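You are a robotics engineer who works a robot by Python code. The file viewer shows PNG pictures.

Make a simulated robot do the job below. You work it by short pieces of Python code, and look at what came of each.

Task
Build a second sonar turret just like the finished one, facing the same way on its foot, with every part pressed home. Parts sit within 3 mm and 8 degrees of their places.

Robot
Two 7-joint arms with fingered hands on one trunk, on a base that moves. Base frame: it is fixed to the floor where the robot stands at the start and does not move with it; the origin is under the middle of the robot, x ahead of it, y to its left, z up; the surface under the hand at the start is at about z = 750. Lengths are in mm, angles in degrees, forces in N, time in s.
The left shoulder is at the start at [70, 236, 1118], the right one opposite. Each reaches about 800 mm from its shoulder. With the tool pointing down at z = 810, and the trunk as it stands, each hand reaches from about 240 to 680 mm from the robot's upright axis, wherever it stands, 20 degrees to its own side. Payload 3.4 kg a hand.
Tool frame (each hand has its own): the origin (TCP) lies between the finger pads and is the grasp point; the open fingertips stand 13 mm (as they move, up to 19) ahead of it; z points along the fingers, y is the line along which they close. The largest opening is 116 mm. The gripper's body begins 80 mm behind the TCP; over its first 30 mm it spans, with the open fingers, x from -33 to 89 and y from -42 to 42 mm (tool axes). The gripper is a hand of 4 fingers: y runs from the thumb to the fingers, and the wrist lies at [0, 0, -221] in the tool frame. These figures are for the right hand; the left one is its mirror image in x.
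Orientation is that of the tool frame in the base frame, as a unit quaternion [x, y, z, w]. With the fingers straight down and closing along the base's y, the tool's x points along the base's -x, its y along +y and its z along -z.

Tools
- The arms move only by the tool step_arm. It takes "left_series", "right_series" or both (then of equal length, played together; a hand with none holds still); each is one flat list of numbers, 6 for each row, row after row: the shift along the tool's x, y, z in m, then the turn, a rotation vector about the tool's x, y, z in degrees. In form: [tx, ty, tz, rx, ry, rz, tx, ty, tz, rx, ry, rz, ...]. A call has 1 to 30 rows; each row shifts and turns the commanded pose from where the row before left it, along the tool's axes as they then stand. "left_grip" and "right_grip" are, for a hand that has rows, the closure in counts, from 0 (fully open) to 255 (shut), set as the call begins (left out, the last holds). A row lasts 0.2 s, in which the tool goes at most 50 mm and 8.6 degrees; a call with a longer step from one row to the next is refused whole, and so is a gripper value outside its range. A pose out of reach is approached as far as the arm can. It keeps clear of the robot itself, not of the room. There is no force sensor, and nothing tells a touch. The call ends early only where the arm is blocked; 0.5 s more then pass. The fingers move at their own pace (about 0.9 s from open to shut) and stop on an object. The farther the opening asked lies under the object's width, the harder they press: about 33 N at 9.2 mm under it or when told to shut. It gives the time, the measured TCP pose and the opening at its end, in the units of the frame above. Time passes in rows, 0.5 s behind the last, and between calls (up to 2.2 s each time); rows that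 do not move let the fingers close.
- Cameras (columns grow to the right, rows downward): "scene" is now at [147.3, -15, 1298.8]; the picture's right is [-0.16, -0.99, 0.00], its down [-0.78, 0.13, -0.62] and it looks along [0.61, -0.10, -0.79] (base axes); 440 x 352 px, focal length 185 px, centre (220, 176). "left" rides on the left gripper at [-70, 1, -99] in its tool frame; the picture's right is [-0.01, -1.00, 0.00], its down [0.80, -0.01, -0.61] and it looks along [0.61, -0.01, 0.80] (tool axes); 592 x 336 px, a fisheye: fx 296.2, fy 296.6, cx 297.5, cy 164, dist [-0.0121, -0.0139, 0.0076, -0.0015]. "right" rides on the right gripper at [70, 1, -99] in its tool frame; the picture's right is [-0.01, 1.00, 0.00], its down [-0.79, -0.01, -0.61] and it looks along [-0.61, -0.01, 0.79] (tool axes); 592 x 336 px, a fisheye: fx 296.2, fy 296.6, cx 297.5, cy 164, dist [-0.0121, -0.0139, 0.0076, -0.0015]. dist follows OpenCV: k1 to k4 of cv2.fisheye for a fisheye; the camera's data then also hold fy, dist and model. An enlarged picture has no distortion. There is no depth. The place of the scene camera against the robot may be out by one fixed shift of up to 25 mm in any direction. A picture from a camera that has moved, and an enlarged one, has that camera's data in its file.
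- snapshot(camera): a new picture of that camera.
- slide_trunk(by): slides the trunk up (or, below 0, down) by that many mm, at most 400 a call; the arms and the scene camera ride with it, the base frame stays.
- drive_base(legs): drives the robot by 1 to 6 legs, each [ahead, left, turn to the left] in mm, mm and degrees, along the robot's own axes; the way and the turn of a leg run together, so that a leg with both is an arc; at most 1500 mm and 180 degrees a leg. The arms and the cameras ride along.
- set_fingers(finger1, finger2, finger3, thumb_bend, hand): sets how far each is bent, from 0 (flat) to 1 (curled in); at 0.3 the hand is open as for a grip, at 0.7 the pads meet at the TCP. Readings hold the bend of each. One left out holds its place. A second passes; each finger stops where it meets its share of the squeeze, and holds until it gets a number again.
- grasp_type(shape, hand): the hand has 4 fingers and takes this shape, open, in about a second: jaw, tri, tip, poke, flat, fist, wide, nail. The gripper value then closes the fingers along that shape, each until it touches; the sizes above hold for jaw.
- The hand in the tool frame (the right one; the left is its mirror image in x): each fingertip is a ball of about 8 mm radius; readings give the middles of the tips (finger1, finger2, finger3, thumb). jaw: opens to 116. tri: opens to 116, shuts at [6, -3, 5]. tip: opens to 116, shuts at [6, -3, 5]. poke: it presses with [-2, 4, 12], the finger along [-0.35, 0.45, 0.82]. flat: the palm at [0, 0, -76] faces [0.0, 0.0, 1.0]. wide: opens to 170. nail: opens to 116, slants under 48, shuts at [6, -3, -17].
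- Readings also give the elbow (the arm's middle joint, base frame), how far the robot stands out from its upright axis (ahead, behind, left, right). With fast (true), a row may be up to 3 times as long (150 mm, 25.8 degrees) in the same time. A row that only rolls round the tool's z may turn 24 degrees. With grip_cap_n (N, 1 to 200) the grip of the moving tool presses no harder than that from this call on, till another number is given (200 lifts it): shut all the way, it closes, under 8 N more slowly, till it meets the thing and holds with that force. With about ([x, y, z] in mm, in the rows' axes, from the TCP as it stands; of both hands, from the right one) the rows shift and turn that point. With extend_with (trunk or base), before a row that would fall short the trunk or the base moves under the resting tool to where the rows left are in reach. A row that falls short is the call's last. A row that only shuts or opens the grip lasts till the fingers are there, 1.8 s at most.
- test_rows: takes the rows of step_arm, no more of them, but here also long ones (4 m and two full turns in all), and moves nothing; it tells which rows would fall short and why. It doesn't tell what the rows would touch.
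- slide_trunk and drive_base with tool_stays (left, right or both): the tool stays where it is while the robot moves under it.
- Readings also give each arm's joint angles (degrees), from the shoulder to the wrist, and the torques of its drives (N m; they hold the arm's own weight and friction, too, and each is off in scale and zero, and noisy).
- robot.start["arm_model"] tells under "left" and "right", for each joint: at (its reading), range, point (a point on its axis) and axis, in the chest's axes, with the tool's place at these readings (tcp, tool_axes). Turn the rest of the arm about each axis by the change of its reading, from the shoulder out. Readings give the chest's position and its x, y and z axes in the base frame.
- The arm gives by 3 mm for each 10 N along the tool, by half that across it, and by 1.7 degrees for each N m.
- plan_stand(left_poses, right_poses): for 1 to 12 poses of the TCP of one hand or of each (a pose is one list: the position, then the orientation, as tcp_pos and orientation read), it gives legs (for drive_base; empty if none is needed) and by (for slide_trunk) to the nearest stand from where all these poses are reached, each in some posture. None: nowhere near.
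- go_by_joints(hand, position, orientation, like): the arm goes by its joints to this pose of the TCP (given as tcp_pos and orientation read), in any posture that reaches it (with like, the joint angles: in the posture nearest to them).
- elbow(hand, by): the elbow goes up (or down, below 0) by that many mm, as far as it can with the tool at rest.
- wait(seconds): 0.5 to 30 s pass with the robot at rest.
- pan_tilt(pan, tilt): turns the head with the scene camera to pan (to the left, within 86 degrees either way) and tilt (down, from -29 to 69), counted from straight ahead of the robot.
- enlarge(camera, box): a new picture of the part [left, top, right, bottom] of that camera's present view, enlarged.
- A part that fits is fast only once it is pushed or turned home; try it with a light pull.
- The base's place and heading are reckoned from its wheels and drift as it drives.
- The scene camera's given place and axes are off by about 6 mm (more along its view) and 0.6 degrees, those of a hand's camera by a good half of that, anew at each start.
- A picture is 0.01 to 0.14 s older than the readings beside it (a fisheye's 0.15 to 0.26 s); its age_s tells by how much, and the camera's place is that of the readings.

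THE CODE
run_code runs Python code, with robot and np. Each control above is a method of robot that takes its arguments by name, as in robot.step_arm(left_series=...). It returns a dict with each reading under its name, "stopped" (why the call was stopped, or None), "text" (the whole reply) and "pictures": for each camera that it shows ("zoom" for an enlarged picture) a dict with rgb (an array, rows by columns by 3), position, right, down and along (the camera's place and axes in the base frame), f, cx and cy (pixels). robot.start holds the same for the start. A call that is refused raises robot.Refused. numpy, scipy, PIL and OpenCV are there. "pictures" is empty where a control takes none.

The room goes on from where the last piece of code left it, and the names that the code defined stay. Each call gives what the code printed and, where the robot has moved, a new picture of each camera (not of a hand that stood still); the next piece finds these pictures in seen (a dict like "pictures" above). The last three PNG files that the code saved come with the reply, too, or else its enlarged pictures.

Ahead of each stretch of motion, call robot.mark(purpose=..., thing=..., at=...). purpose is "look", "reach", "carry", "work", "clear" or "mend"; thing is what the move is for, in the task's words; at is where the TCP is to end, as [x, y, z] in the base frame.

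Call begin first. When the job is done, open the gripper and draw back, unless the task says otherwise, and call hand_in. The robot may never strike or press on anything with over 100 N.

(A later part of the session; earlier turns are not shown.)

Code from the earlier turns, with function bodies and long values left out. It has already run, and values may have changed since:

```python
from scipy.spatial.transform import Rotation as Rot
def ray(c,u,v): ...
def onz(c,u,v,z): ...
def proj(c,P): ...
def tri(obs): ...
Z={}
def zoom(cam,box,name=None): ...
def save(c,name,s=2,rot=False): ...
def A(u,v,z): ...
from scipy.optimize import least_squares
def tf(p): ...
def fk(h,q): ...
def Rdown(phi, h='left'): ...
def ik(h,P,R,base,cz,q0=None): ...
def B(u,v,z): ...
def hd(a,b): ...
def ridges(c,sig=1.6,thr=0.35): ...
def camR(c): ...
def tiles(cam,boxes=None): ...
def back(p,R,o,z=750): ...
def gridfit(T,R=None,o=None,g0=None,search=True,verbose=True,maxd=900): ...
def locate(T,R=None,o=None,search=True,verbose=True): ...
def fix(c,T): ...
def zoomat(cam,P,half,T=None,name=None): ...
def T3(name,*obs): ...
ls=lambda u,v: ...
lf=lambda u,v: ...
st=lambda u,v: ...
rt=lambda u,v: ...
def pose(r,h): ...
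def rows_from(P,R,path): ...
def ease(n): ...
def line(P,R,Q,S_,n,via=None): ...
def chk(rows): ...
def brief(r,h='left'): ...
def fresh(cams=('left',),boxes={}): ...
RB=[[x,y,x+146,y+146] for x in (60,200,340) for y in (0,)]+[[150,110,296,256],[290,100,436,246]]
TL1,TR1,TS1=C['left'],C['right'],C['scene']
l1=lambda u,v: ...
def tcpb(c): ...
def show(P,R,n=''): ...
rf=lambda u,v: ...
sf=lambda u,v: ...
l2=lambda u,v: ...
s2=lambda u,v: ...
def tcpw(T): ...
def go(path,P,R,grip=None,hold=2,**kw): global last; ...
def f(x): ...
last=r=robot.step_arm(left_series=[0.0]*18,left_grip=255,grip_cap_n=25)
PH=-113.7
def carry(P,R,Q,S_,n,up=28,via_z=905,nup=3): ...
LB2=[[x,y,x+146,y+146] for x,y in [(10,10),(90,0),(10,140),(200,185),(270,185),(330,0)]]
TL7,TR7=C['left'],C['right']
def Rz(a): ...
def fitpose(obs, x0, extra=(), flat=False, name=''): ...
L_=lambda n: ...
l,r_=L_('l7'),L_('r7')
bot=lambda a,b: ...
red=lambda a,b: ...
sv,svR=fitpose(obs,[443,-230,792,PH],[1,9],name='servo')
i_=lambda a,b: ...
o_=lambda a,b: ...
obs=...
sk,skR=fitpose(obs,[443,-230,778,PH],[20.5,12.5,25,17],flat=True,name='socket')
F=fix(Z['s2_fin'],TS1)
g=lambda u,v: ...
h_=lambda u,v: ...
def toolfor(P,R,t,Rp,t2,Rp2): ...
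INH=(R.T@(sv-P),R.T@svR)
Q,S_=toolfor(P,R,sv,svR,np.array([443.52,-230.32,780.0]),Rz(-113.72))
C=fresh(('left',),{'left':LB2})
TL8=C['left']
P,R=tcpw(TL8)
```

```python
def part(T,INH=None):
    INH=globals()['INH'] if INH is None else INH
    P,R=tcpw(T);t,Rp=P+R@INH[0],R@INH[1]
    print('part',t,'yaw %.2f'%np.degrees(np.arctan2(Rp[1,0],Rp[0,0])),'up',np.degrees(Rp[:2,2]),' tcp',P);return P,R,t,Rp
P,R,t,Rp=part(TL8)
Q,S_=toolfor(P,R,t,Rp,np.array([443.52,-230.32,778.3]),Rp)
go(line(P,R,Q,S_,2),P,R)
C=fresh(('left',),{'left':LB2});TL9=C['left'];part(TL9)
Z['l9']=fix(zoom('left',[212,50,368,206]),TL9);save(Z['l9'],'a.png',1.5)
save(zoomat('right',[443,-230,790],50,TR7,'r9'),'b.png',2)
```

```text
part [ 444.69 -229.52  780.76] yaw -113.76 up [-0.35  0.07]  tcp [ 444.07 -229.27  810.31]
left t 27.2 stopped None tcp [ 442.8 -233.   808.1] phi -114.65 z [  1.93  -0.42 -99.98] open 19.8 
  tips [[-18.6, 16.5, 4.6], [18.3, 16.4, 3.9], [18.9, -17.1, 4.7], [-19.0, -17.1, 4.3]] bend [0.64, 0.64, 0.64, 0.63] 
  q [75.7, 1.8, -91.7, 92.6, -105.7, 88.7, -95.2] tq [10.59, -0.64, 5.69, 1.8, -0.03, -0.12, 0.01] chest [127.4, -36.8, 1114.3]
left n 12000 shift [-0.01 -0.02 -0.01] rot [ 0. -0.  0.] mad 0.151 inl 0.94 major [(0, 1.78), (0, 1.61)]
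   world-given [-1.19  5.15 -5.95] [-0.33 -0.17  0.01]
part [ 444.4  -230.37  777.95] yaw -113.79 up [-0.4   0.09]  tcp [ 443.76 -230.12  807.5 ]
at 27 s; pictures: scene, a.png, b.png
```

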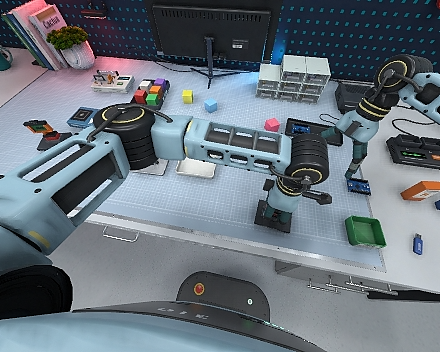

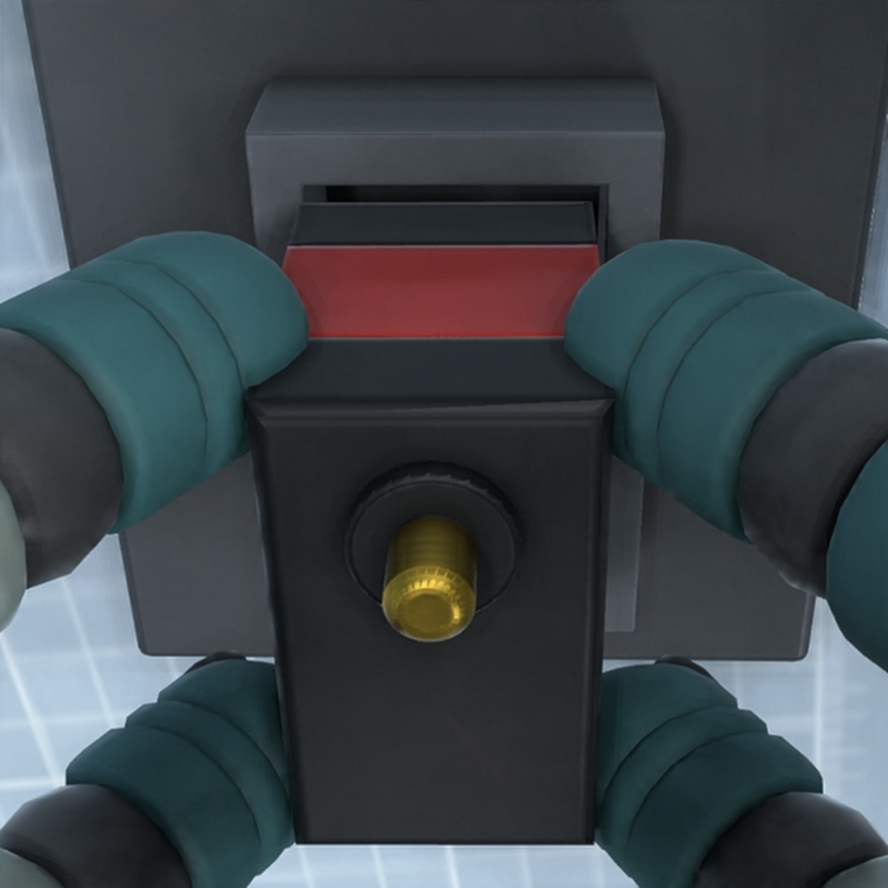

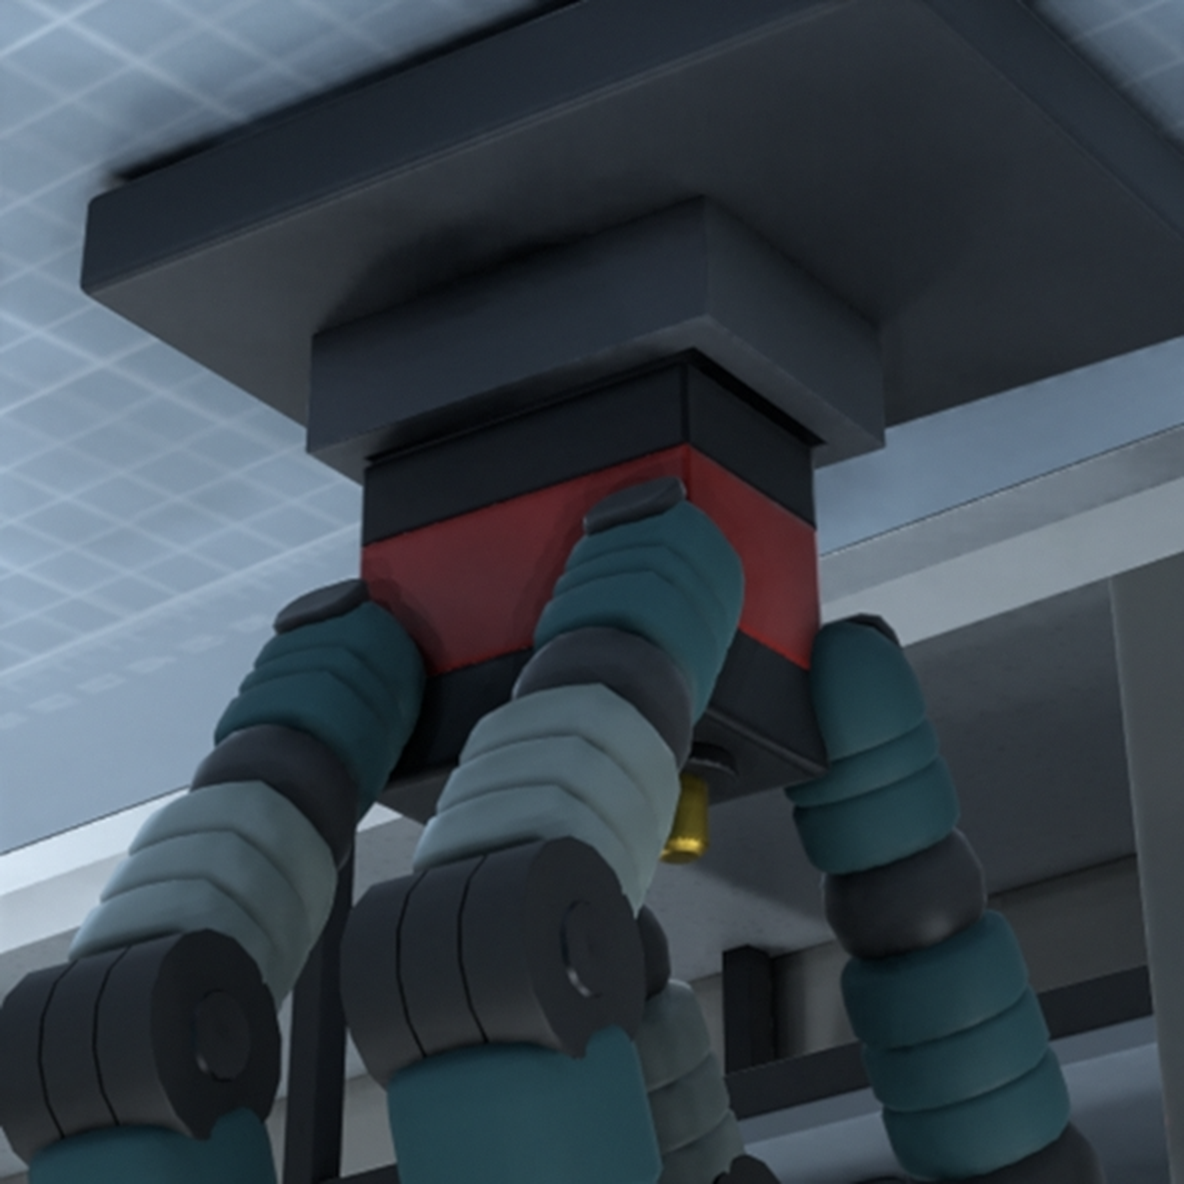

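```python
P,R,t,Rp=part(TL9)
robot.mark(purpose='work',thing='servo',at=[443,-230,794])
d=np.array([-0.8,0,0]);path=[(P+d,R)]+[(P+d+[0,0,-z],R) for z in (1,3,6,9,12)]
go(path,P,R)
C=fresh(('left',),{'left':LB2});TL10=C['left'];part(TL10)
Z['l10']=fix(zoom('left',[212,50,368,206]),TL10);save(Z['l10'],'a.png',1.5)
save(zoomat('right',[443,-230,790],50,TR7,'r10'),'b.png',2)
```

```text
part [ 444.4  -230.37  777.95] yaw -113.79 up [-0.4   0.09]  tcp [ 443.76 -230.12  807.5 ]
left t 28.9 stopped None tcp [ 442.1 -232.6  795.8] phi -114.65 z [  1.83  -0.25 -99.98] open 19.7 
  tips [[-18.6, 16.5, 4.6], [18.3, 16.4, 3.9], [18.9, -17.1, 4.7], [-19.0, -17.1, 4.3]] bend [0.64, 0.64, 0.64, 0.63] 
  q [74.7, 1.9, -92.9, 92.2, -106.7, 87.4, -95.3] tq [10.96, -0.97, 5.68, 1.18, -0.04, 0.14, -0.02] chest [127.2, -36.9, 1114.2]
left n 12000 shift [0.   0.01 0.01] rot [-0.  0.  0.] mad 0.152 inl 0.93 major [(0, 1.79), (0, 1.66)]
   world-given [-1.17  5.65 -5.52] [-0.3  -0.19 -0.11]
part [ 443.51 -229.81  765.92] yaw -113.80 up [-0.39  0.06]  tcp [ 442.87 -229.57  795.47]
at 29 s; pictures: scene, left, a.png, b.png
```

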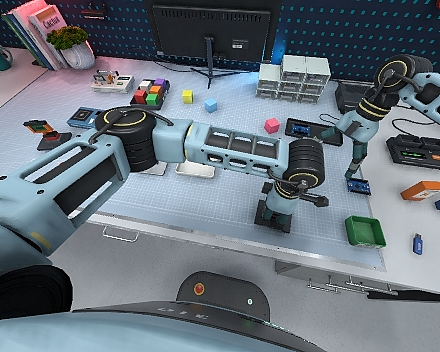

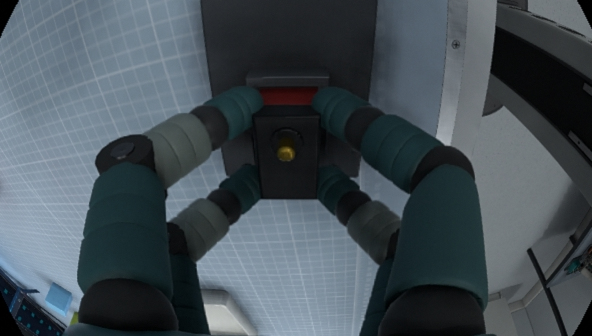

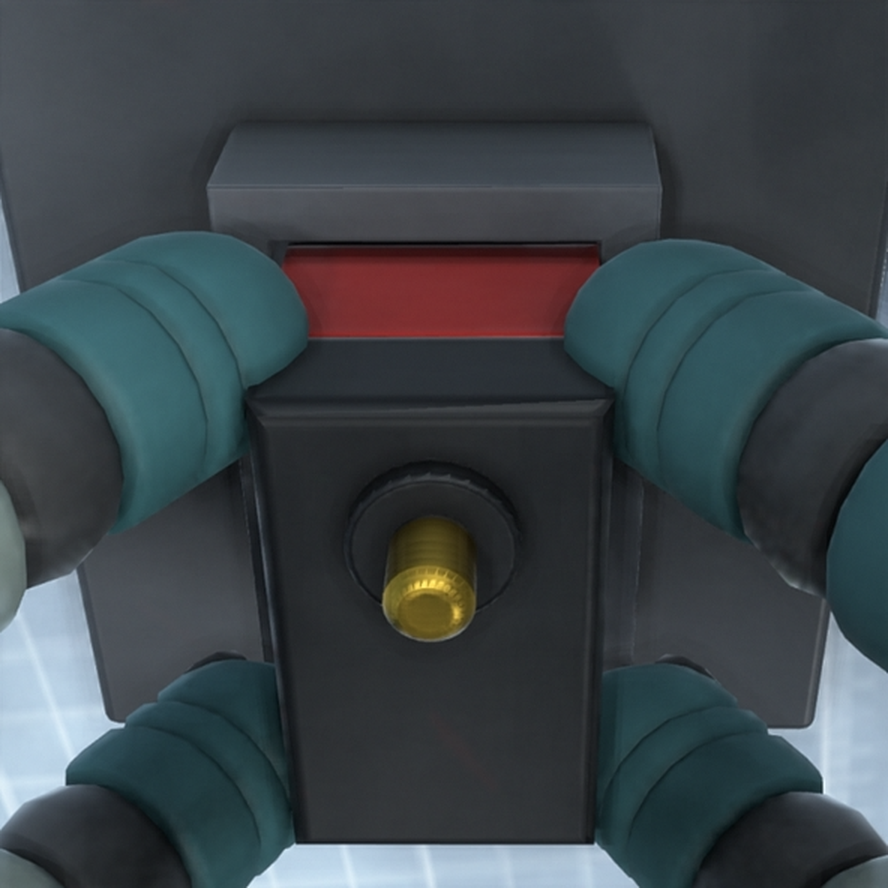

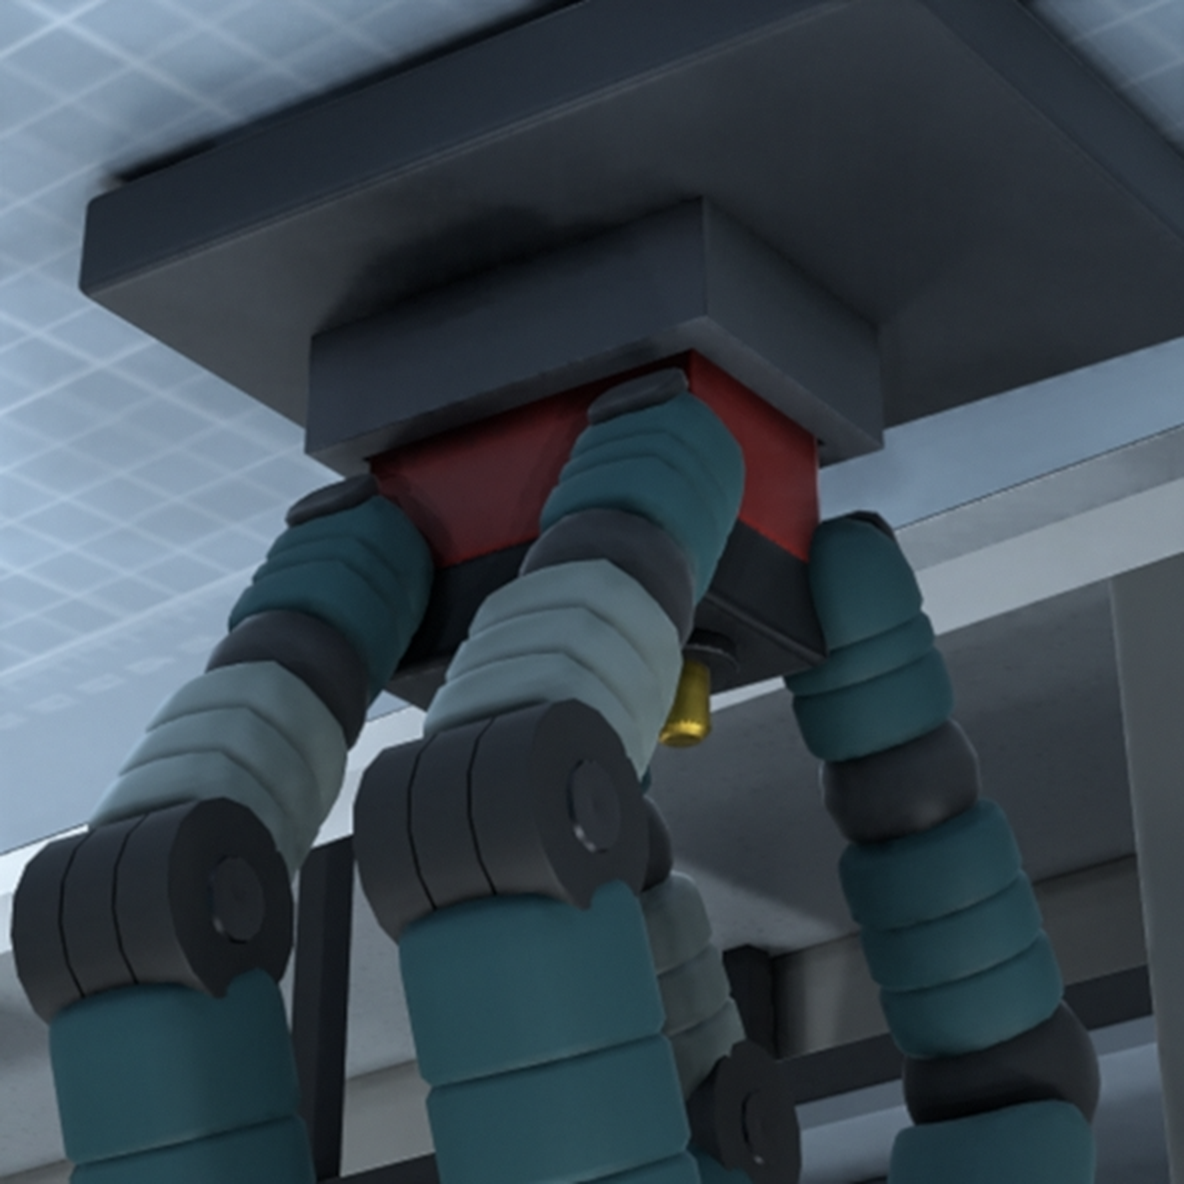

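```python
def force(r,ref,h='left'):
    # rough outer force on the tool from the change of joint torques
    q=np.array(r[h+'_joint angles']);p0=fk(h,q)[0];J=np.array([(fk(h,q+np.eye(7)[i]*.1)[0]-p0)/np.radians(.1)/1000 for i in range(7)])
    dt=np.array(r[h+'_joint torques'])-np.array(ref[h+'_joint torques'])
    F=np.linalg.lstsq(J,-dt,rcond=None)[0];F=Rz(-18.3)@F;print('force on tool ~',F);return F
ref=last
P,R,t,Rp=part(TL10)
go([(P+[0,-.1*z/2,-z],R) for z in (2,4,6,8)],P,R);force(last,ref)
C=fresh(('left',),{'left':LB2});TL11=C['left'];part(TL11)
Z['l11']=fix(zoom('left',[212,50,368,206]),TL11);save(Z['l11'],'a.png',2)
save(zoomat('right',[443,-230,790],50,TR7,'r11'),'b.png',2)
```

```text
part [ 443.51 -229.81  765.92] yaw -113.80 up [-0.39  0.06]  tcp [ 442.87 -229.57  795.47]
left t 30.2 stopped None tcp [ 442.6 -232.3  794.5] phi -114.65 z [  1.87  -0.7  -99.98] open 20.1 
  tips [[-18.6, 16.5, 4.6], [18.3, 17.7, 3.1], [18.9, -17.1, 4.7], [-19.0, -17.1, 4.3]] bend [0.64, 0.64, 0.64, 0.63] 
  q [74.5, 1.9, -93.1, 91.9, -106.9, 87.0, -95.4] tq [4.95, 0.71, 0.0, 0.82, 0.55, 0.32, 0.0] chest [126.8, -37.2, 1114.9]
force on tool ~ [ 1.99 -2.71 16.47]
left n 12000 shift [-0.   -0.01  0.01] rot [ 0.  0. -0.] mad 0.152 inl 0.94 major [(0, 1.77), (0, 1.66)]
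   world-given [-2.39  4.71 -5.73] [-0.44 -0.21 -0.06]
part [ 443.55 -230.45  763.69] yaw -113.77 up [-0.43  0.29]  tcp [ 442.9  -230.09  793.24]
at 30 s; pictures: scene, a.png, b.png
```

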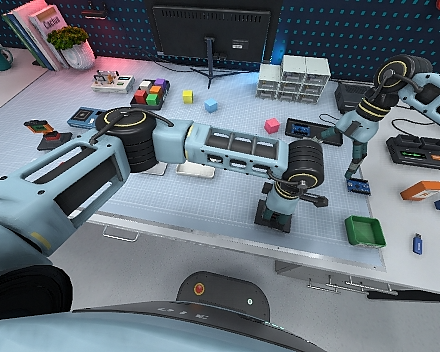

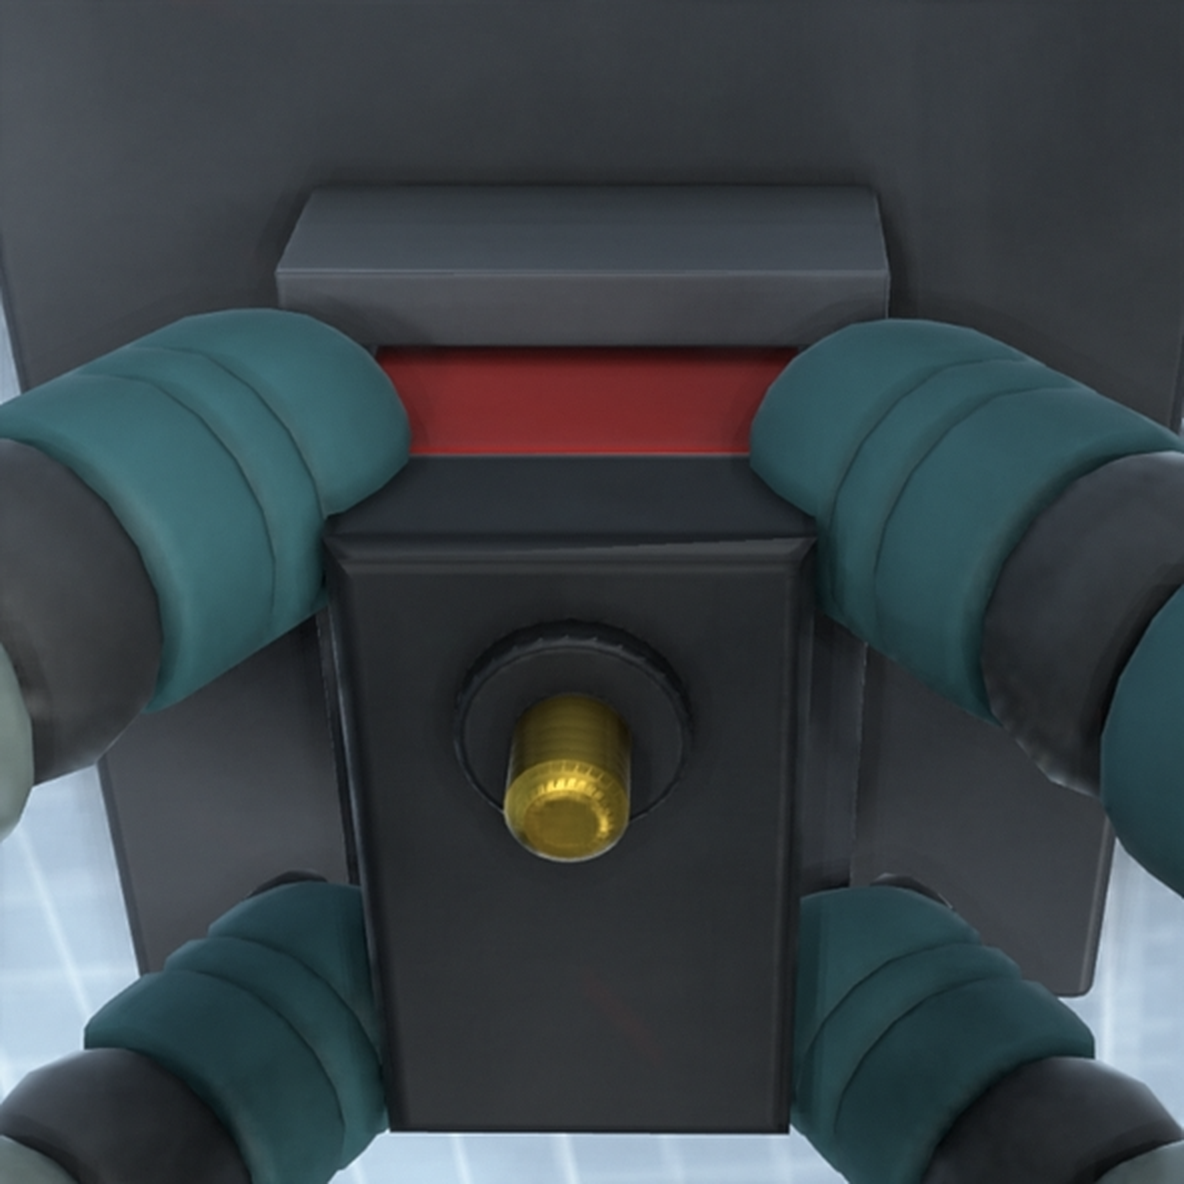

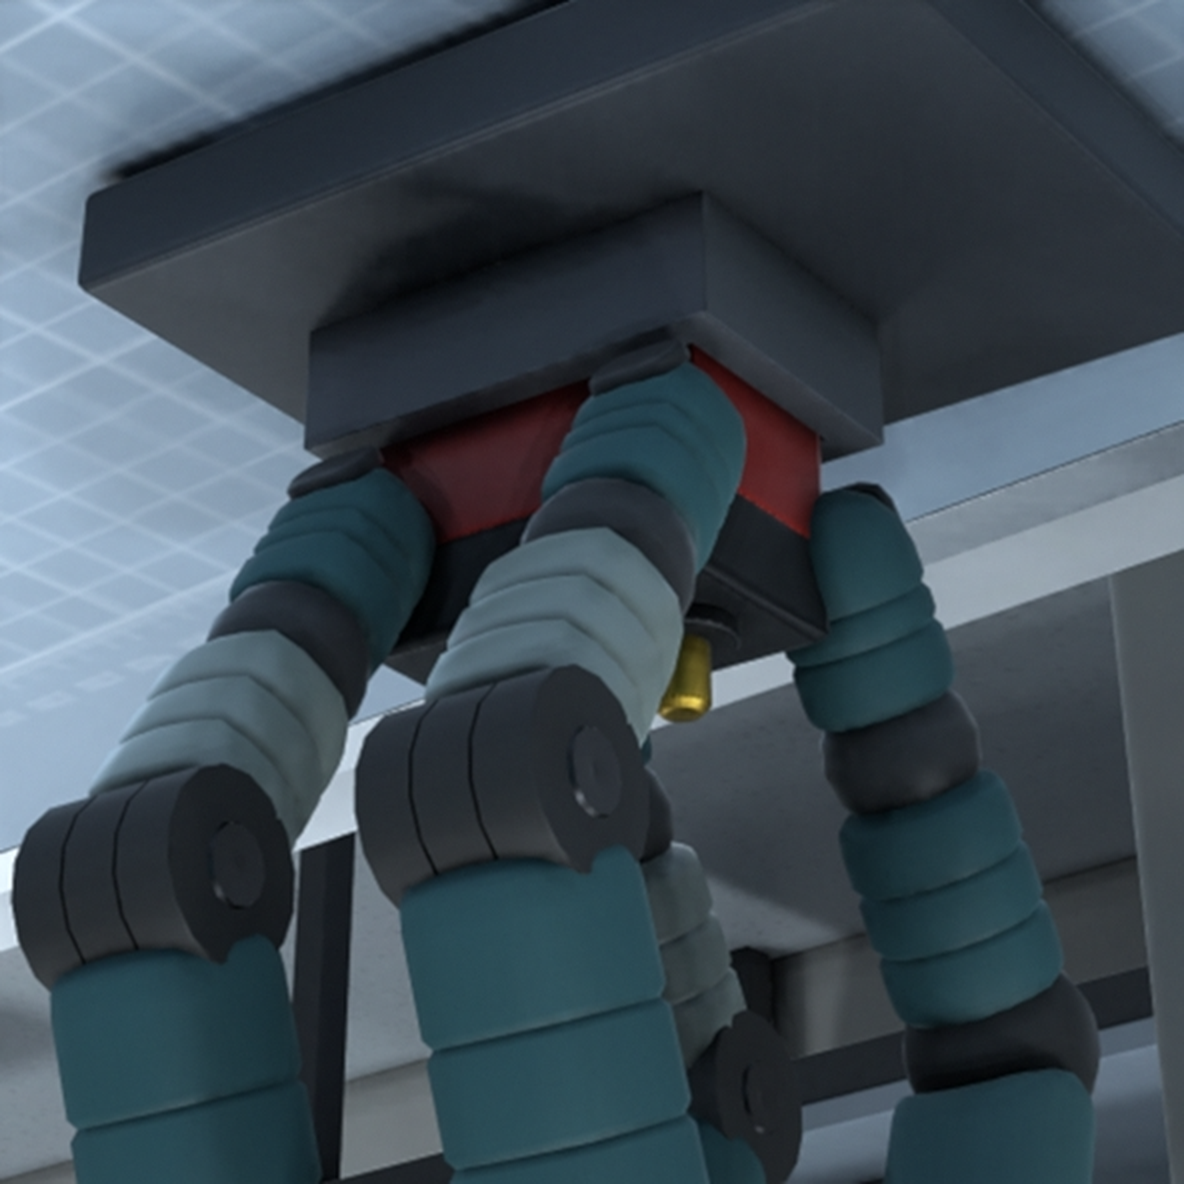

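```python
P,R,t,Rp=part(TL11)
go([(P+[0,0,-z],R) for z in (1.5,3)],P,R,hold=1);force(last,ref)
save(zoomat('right',[443,-230,790],50,TR7,'r12'),'a.png',1.5)
go([(P+[0,0,z],R) for z in (4,8,11)],P,R);force(last,ref)
C=fresh(('left',),{'left':LB2});TL12=C['left'];part(TL12)
save(zoomat('right',[443,-230,790],50,TR7,'r13'),'b.png',1.5)
```

```text
part [ 443.55 -230.45  763.69] yaw -113.77 up [-0.43  0.29]  tcp [ 442.9  -230.09  793.24]
left t 30.9 stopped None tcp [ 442.3 -232.3  794.2] phi -114.65 z [  1.87  -0.7  -99.98] open 20.7 
  tips [[-18.8, 17.9, 3.8], [18.3, 17.7, 3.1], [18.6, -16.5, 3.9], [-18.1, -16.0, 3.2]] bend [0.64, 0.64, 0.65, 0.63] 
  q [74.5, 1.7, -93.1, 91.7, -106.9, 86.9, -95.5] tq [3.79, -0.54, -1.49, 0.21, 0.34, -0.3, -0.05] chest [126.3, -37.1, 1113.7]
force on tool ~ [ 2.47  1.55 22.86]
left t 32.0 stopped None tcp [ 442.4 -232.3  795. ] phi -114.65 z [  1.93  -0.42 -99.98] open 20.7 
  tips [[-18.8, 17.9, 3.8], [18.3, 17.7, 3.1], [18.6, -16.5, 3.9], [-18.1, -16.0, 3.2]] bend [0.63, 0.64, 0.65, 0.63] 
  q [74.7, 1.8, -93.0, 92.1, -106.6, 87.3, -95.2] tq [11.24, -0.96, 6.64, 1.96, 0.04, -0.05, -0.01] chest [127.5, -37.1, 1115.0]
force on tool ~ [ 0.77 -0.66 -2.78]
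left n 12000 shift [-0.01 -0.04  0.01] rot [ 0.  0. -0.] mad 0.152 inl 0.93 major [(0, 1.74), (0, 1.65)]
   world-given [-2.11  5.73 -5.39] [-0.34 -0.15 -0.09]
part [ 443.31 -230.37  764.03] yaw -113.78 up [-0.32  0.03]  tcp [ 442.7  -230.14  793.59]
at 32 s; pictures: scene, a.png, b.png
```

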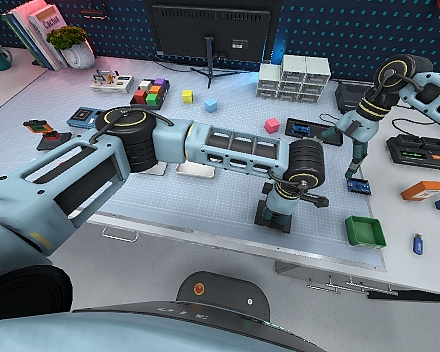

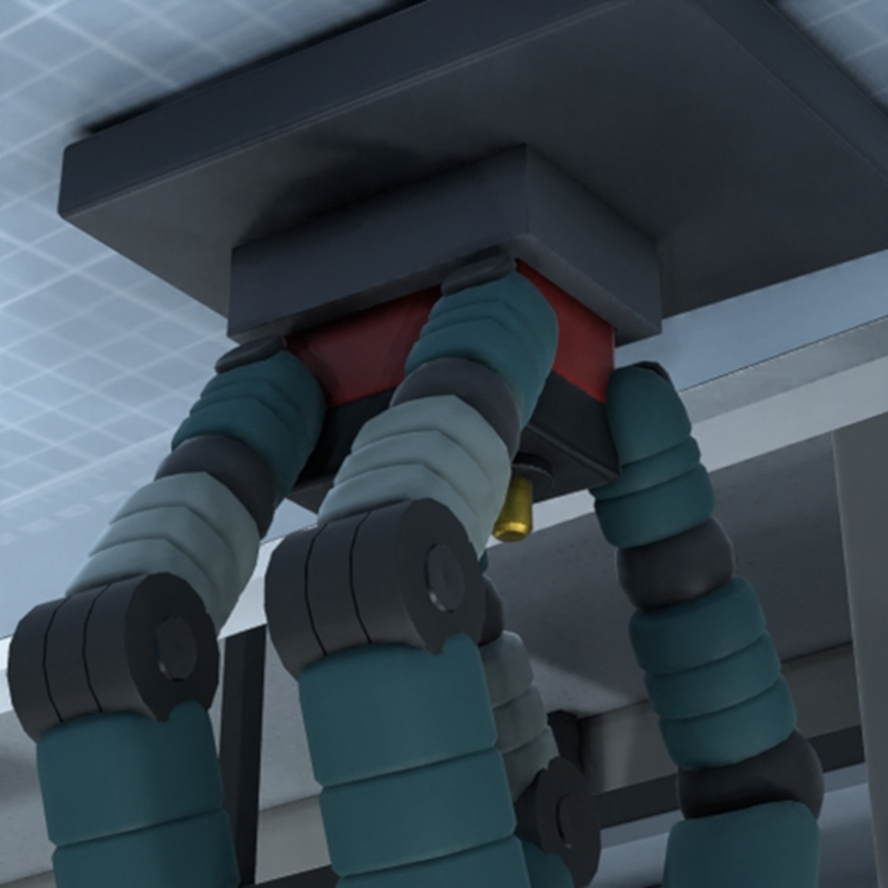

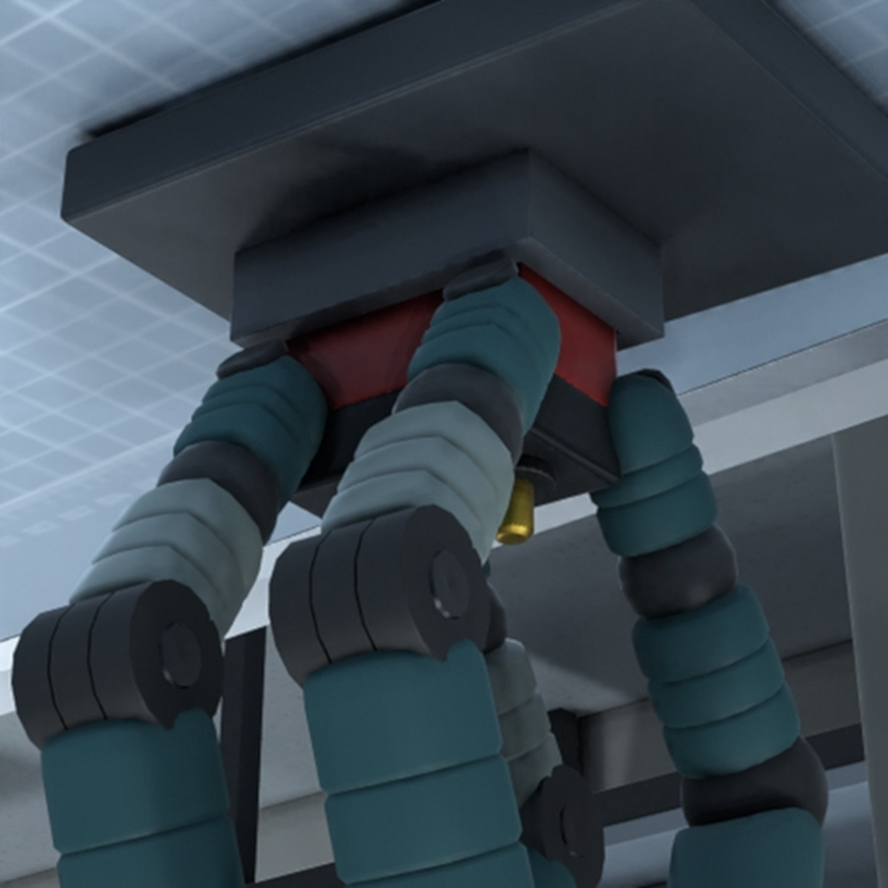

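```python
P,R,t,Rp=part(TL12)
go([(P+[0,0,1.8],R)],P,R);force(last,ref)
C=fresh(('left',),{'left':LB2});TL13=C['left'];part(TL13)
save(zoomat('right',[443,-230,790],50,TR7,'r14'),'b.png',1.5)
```

```text
part [ 443.31 -230.37  764.03] yaw -113.78 up [-0.32  0.03]  tcp [ 442.7  -230.14  793.59]
left t 32.7 stopped None tcp [ 442.3 -232.1  794.6] phi -114.65 z [  1.93  -0.42 -99.98] open 20.7 
  tips [[-18.8, 17.9, 3.8], [18.3, 17.7, 3.1], [18.6, -16.5, 3.9], [-18.1, -16.0, 3.2]] bend [0.63, 0.64, 0.65, 0.63] 
  q [74.7, 1.8, -93.0, 92.1, -106.6, 87.3, -95.2] tq [13.67, -2.21, 7.91, 2.4, 0.01, 0.07, -0.01] chest [127.8, -37.3, 1115.2]
force on tool ~ [ 0.99 -0.49 -8.96]
left n 12000 shift [0.02 0.04 0.01] rot [-0.  0. -0.] mad 0.152 inl 0.93 major [(0, 1.77), (0, 1.66)]
   world-given [-2.07  5.89 -5.41] [-0.35 -0.16 -0.08]
part [ 443.32 -230.29  764.2 ] yaw -113.77 up [-0.31  0.03]  tcp [ 442.72 -230.07  793.76]
at 33 s; pictures: scene, b.png
```

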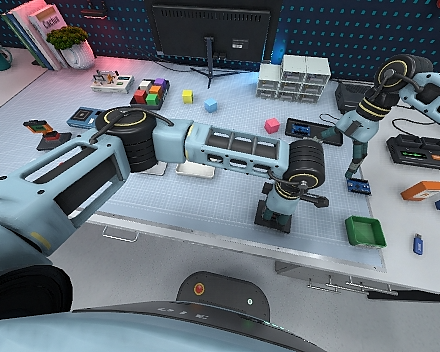

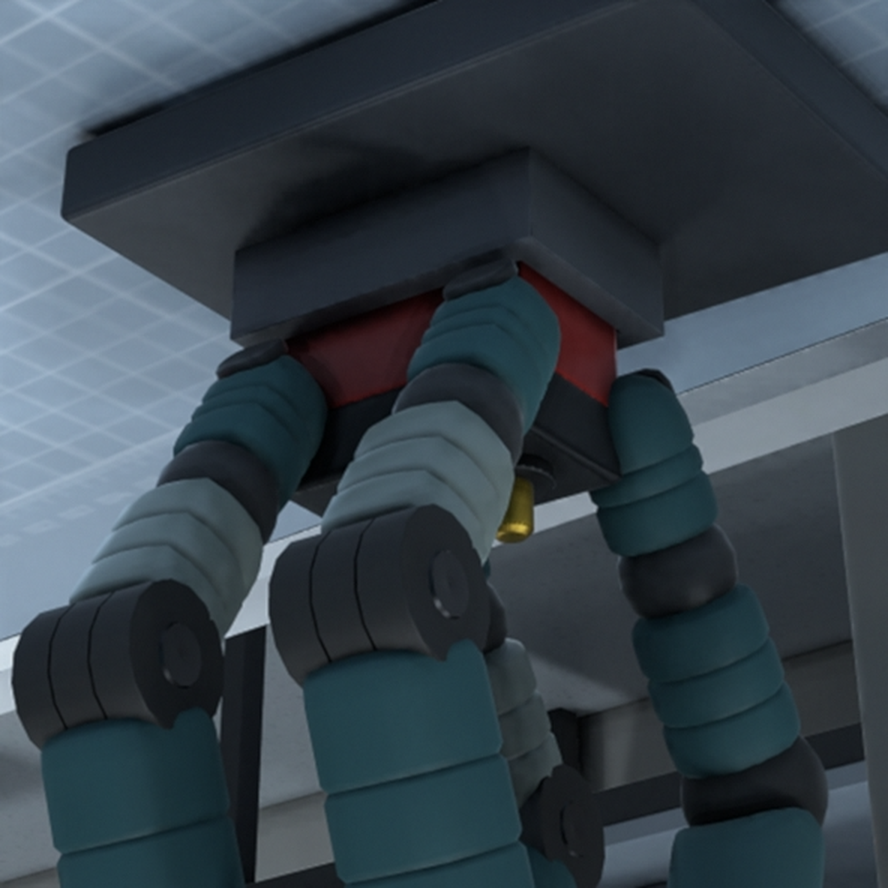

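```python
P,R=tcpw(TL13);P=P+[0,0,3.5]
robot.mark(purpose='clear',thing='servo',at=[443,-230,830])
go([(P,R),(P,R),(P+[0,0,8],R),(P+[0,0,22],R)],P,R,grip=172,hold=0)
P=P+[0,0,22]
Q=np.array([745.35,120.15,818.]);S_=Rdown(-105.2)
path=line(P,R,Q,S_,17,via=[[P[0],P[1],890],[Q[0],Q[1],890]]);print(chk(rows_from(P,R,path)))
robot.mark(purpose='reach',thing='fork',at=[745,120,818])
go(path,P,R)
```

```text
left t 35.0 stopped None tcp [ 442.1 -231.5  817.9] phi -114.75 z [  1.77  -0.53 -99.98] open 37.8 
  tips [[-18.8, 27.6, 4.8], [19.5, 27.4, 5.1], [18.7, -27.0, 5.1], [-18.5, -27.0, 5.2]] bend [0.57, 0.57, 0.57, 0.57] 
  q [76.9, 2.1, -90.9, 93.7, -104.5, 89.6, -94.7] tq [11.18, -1.01, 5.92, 1.28, 0.08, -0.02, -0.06] chest [127.2, -36.8, 1115.2]
(17, np.float64(54.0), np.float64(0.7))
Traceback (most recent call last):
  File "code37", line 9, in <module>
    go(path,P,R)
    ~~^^^^^^^^^^
  File "code25", line 10, in go
    last=robot.step_arm(**a);brief(last);return last
Refused: row 8 steps farther than a row can; nothing moved
at 35 s; pictures: scene, left
```

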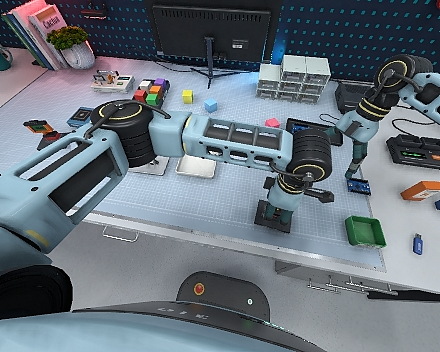

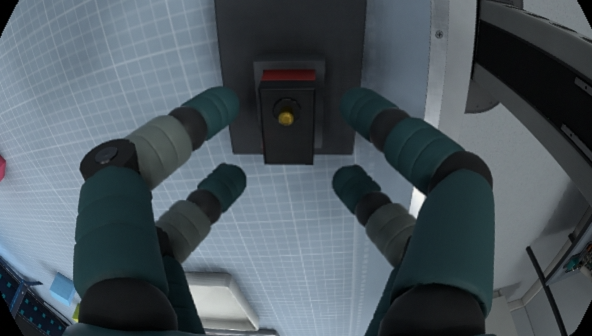

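```python
C=fresh(('left','right'),{'left':LB2,'right':RB});TL14,TR14=C['left'],C['right']
Z['l14']=fix(zoom('left',[230,55,350,175]),TL14);save(Z['l14'],'a.png',2)
save(zoomat('right',[443,-230,795],50,TR14,'r14'),'b.png',2)
path=line(P,R,Q,S_,19,via=[[P[0],P[1],890],[Q[0],Q[1],890]]);print(chk(rows_from(P,R,path)))
go(path,P,R)
LB3=[[x,y,x+146,y+146] for x,y in [(10,10),(60,0),(380,0),(440,20),(440,150),(10,150)]]
C=fresh(('left',),{'left':LB3});TL15=C['left'];show(*tcpw(TL15))
Z['l15']=fix(zoom('left',[200,20,380,200]),TL15);save(Z['l15'],'c.png',2)
```

```text
left n 12000 shift [ 0.01  0.03 -0.01] rot [-0. -0.  0.] mad 0.151 inl 0.93 major [(0, 1.76), (0, 1.62)]
   world-given [-1.99  5.59 -7.  ] [-0.36 -0.25 -0.02]
right n 12000 shift [ 0.01 -0.04 -0.01] rot [0.01 0.   0.  ] mad 0.160 inl 0.96 major [(0, 1.72), (0, 1.5)]
   world-given [-2.75  2.43 -1.94] [0.01 0.21 0.01]
(19, np.float64(48.3), np.float64(0.7))
left t 39.8 stopped None tcp [747.5 118.9 816.4] phi -105.85 z [  -0.2   -0.4 -100. ] open 37.8 
  tips [[-18.8, 27.6, 4.8], [19.5, 27.4, 5.1], [18.7, -27.0, 5.1], [-18.5, -27.0, 5.2]] bend [0.57, 0.57, 0.57, 0.57] 
  q [76.0, 53.0, -82.5, 77.1, -97.1, 84.2, -153.7] tq [12.44, 1.65, 5.48, 0.65, 0.09, 0.07, 0.03] chest [128.4, -36.1, 1114.5]
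left n 12000 shift [-0.01 -0.02 -0.  ] rot [ 0.   -0.    0.01] mad 0.152 inl 0.93 major [(0, 1.68), (0, 1.63)]
   world-given [-1.89  4.46 -6.09] [-0.29 -0.24  0.02]
 [748.57 120.13 815.18] phi -105.73 tilt xy (deg) [ 0.04 -0.23]
at 40 s; pictures: scene, left, a.png, b.png, c.png
```

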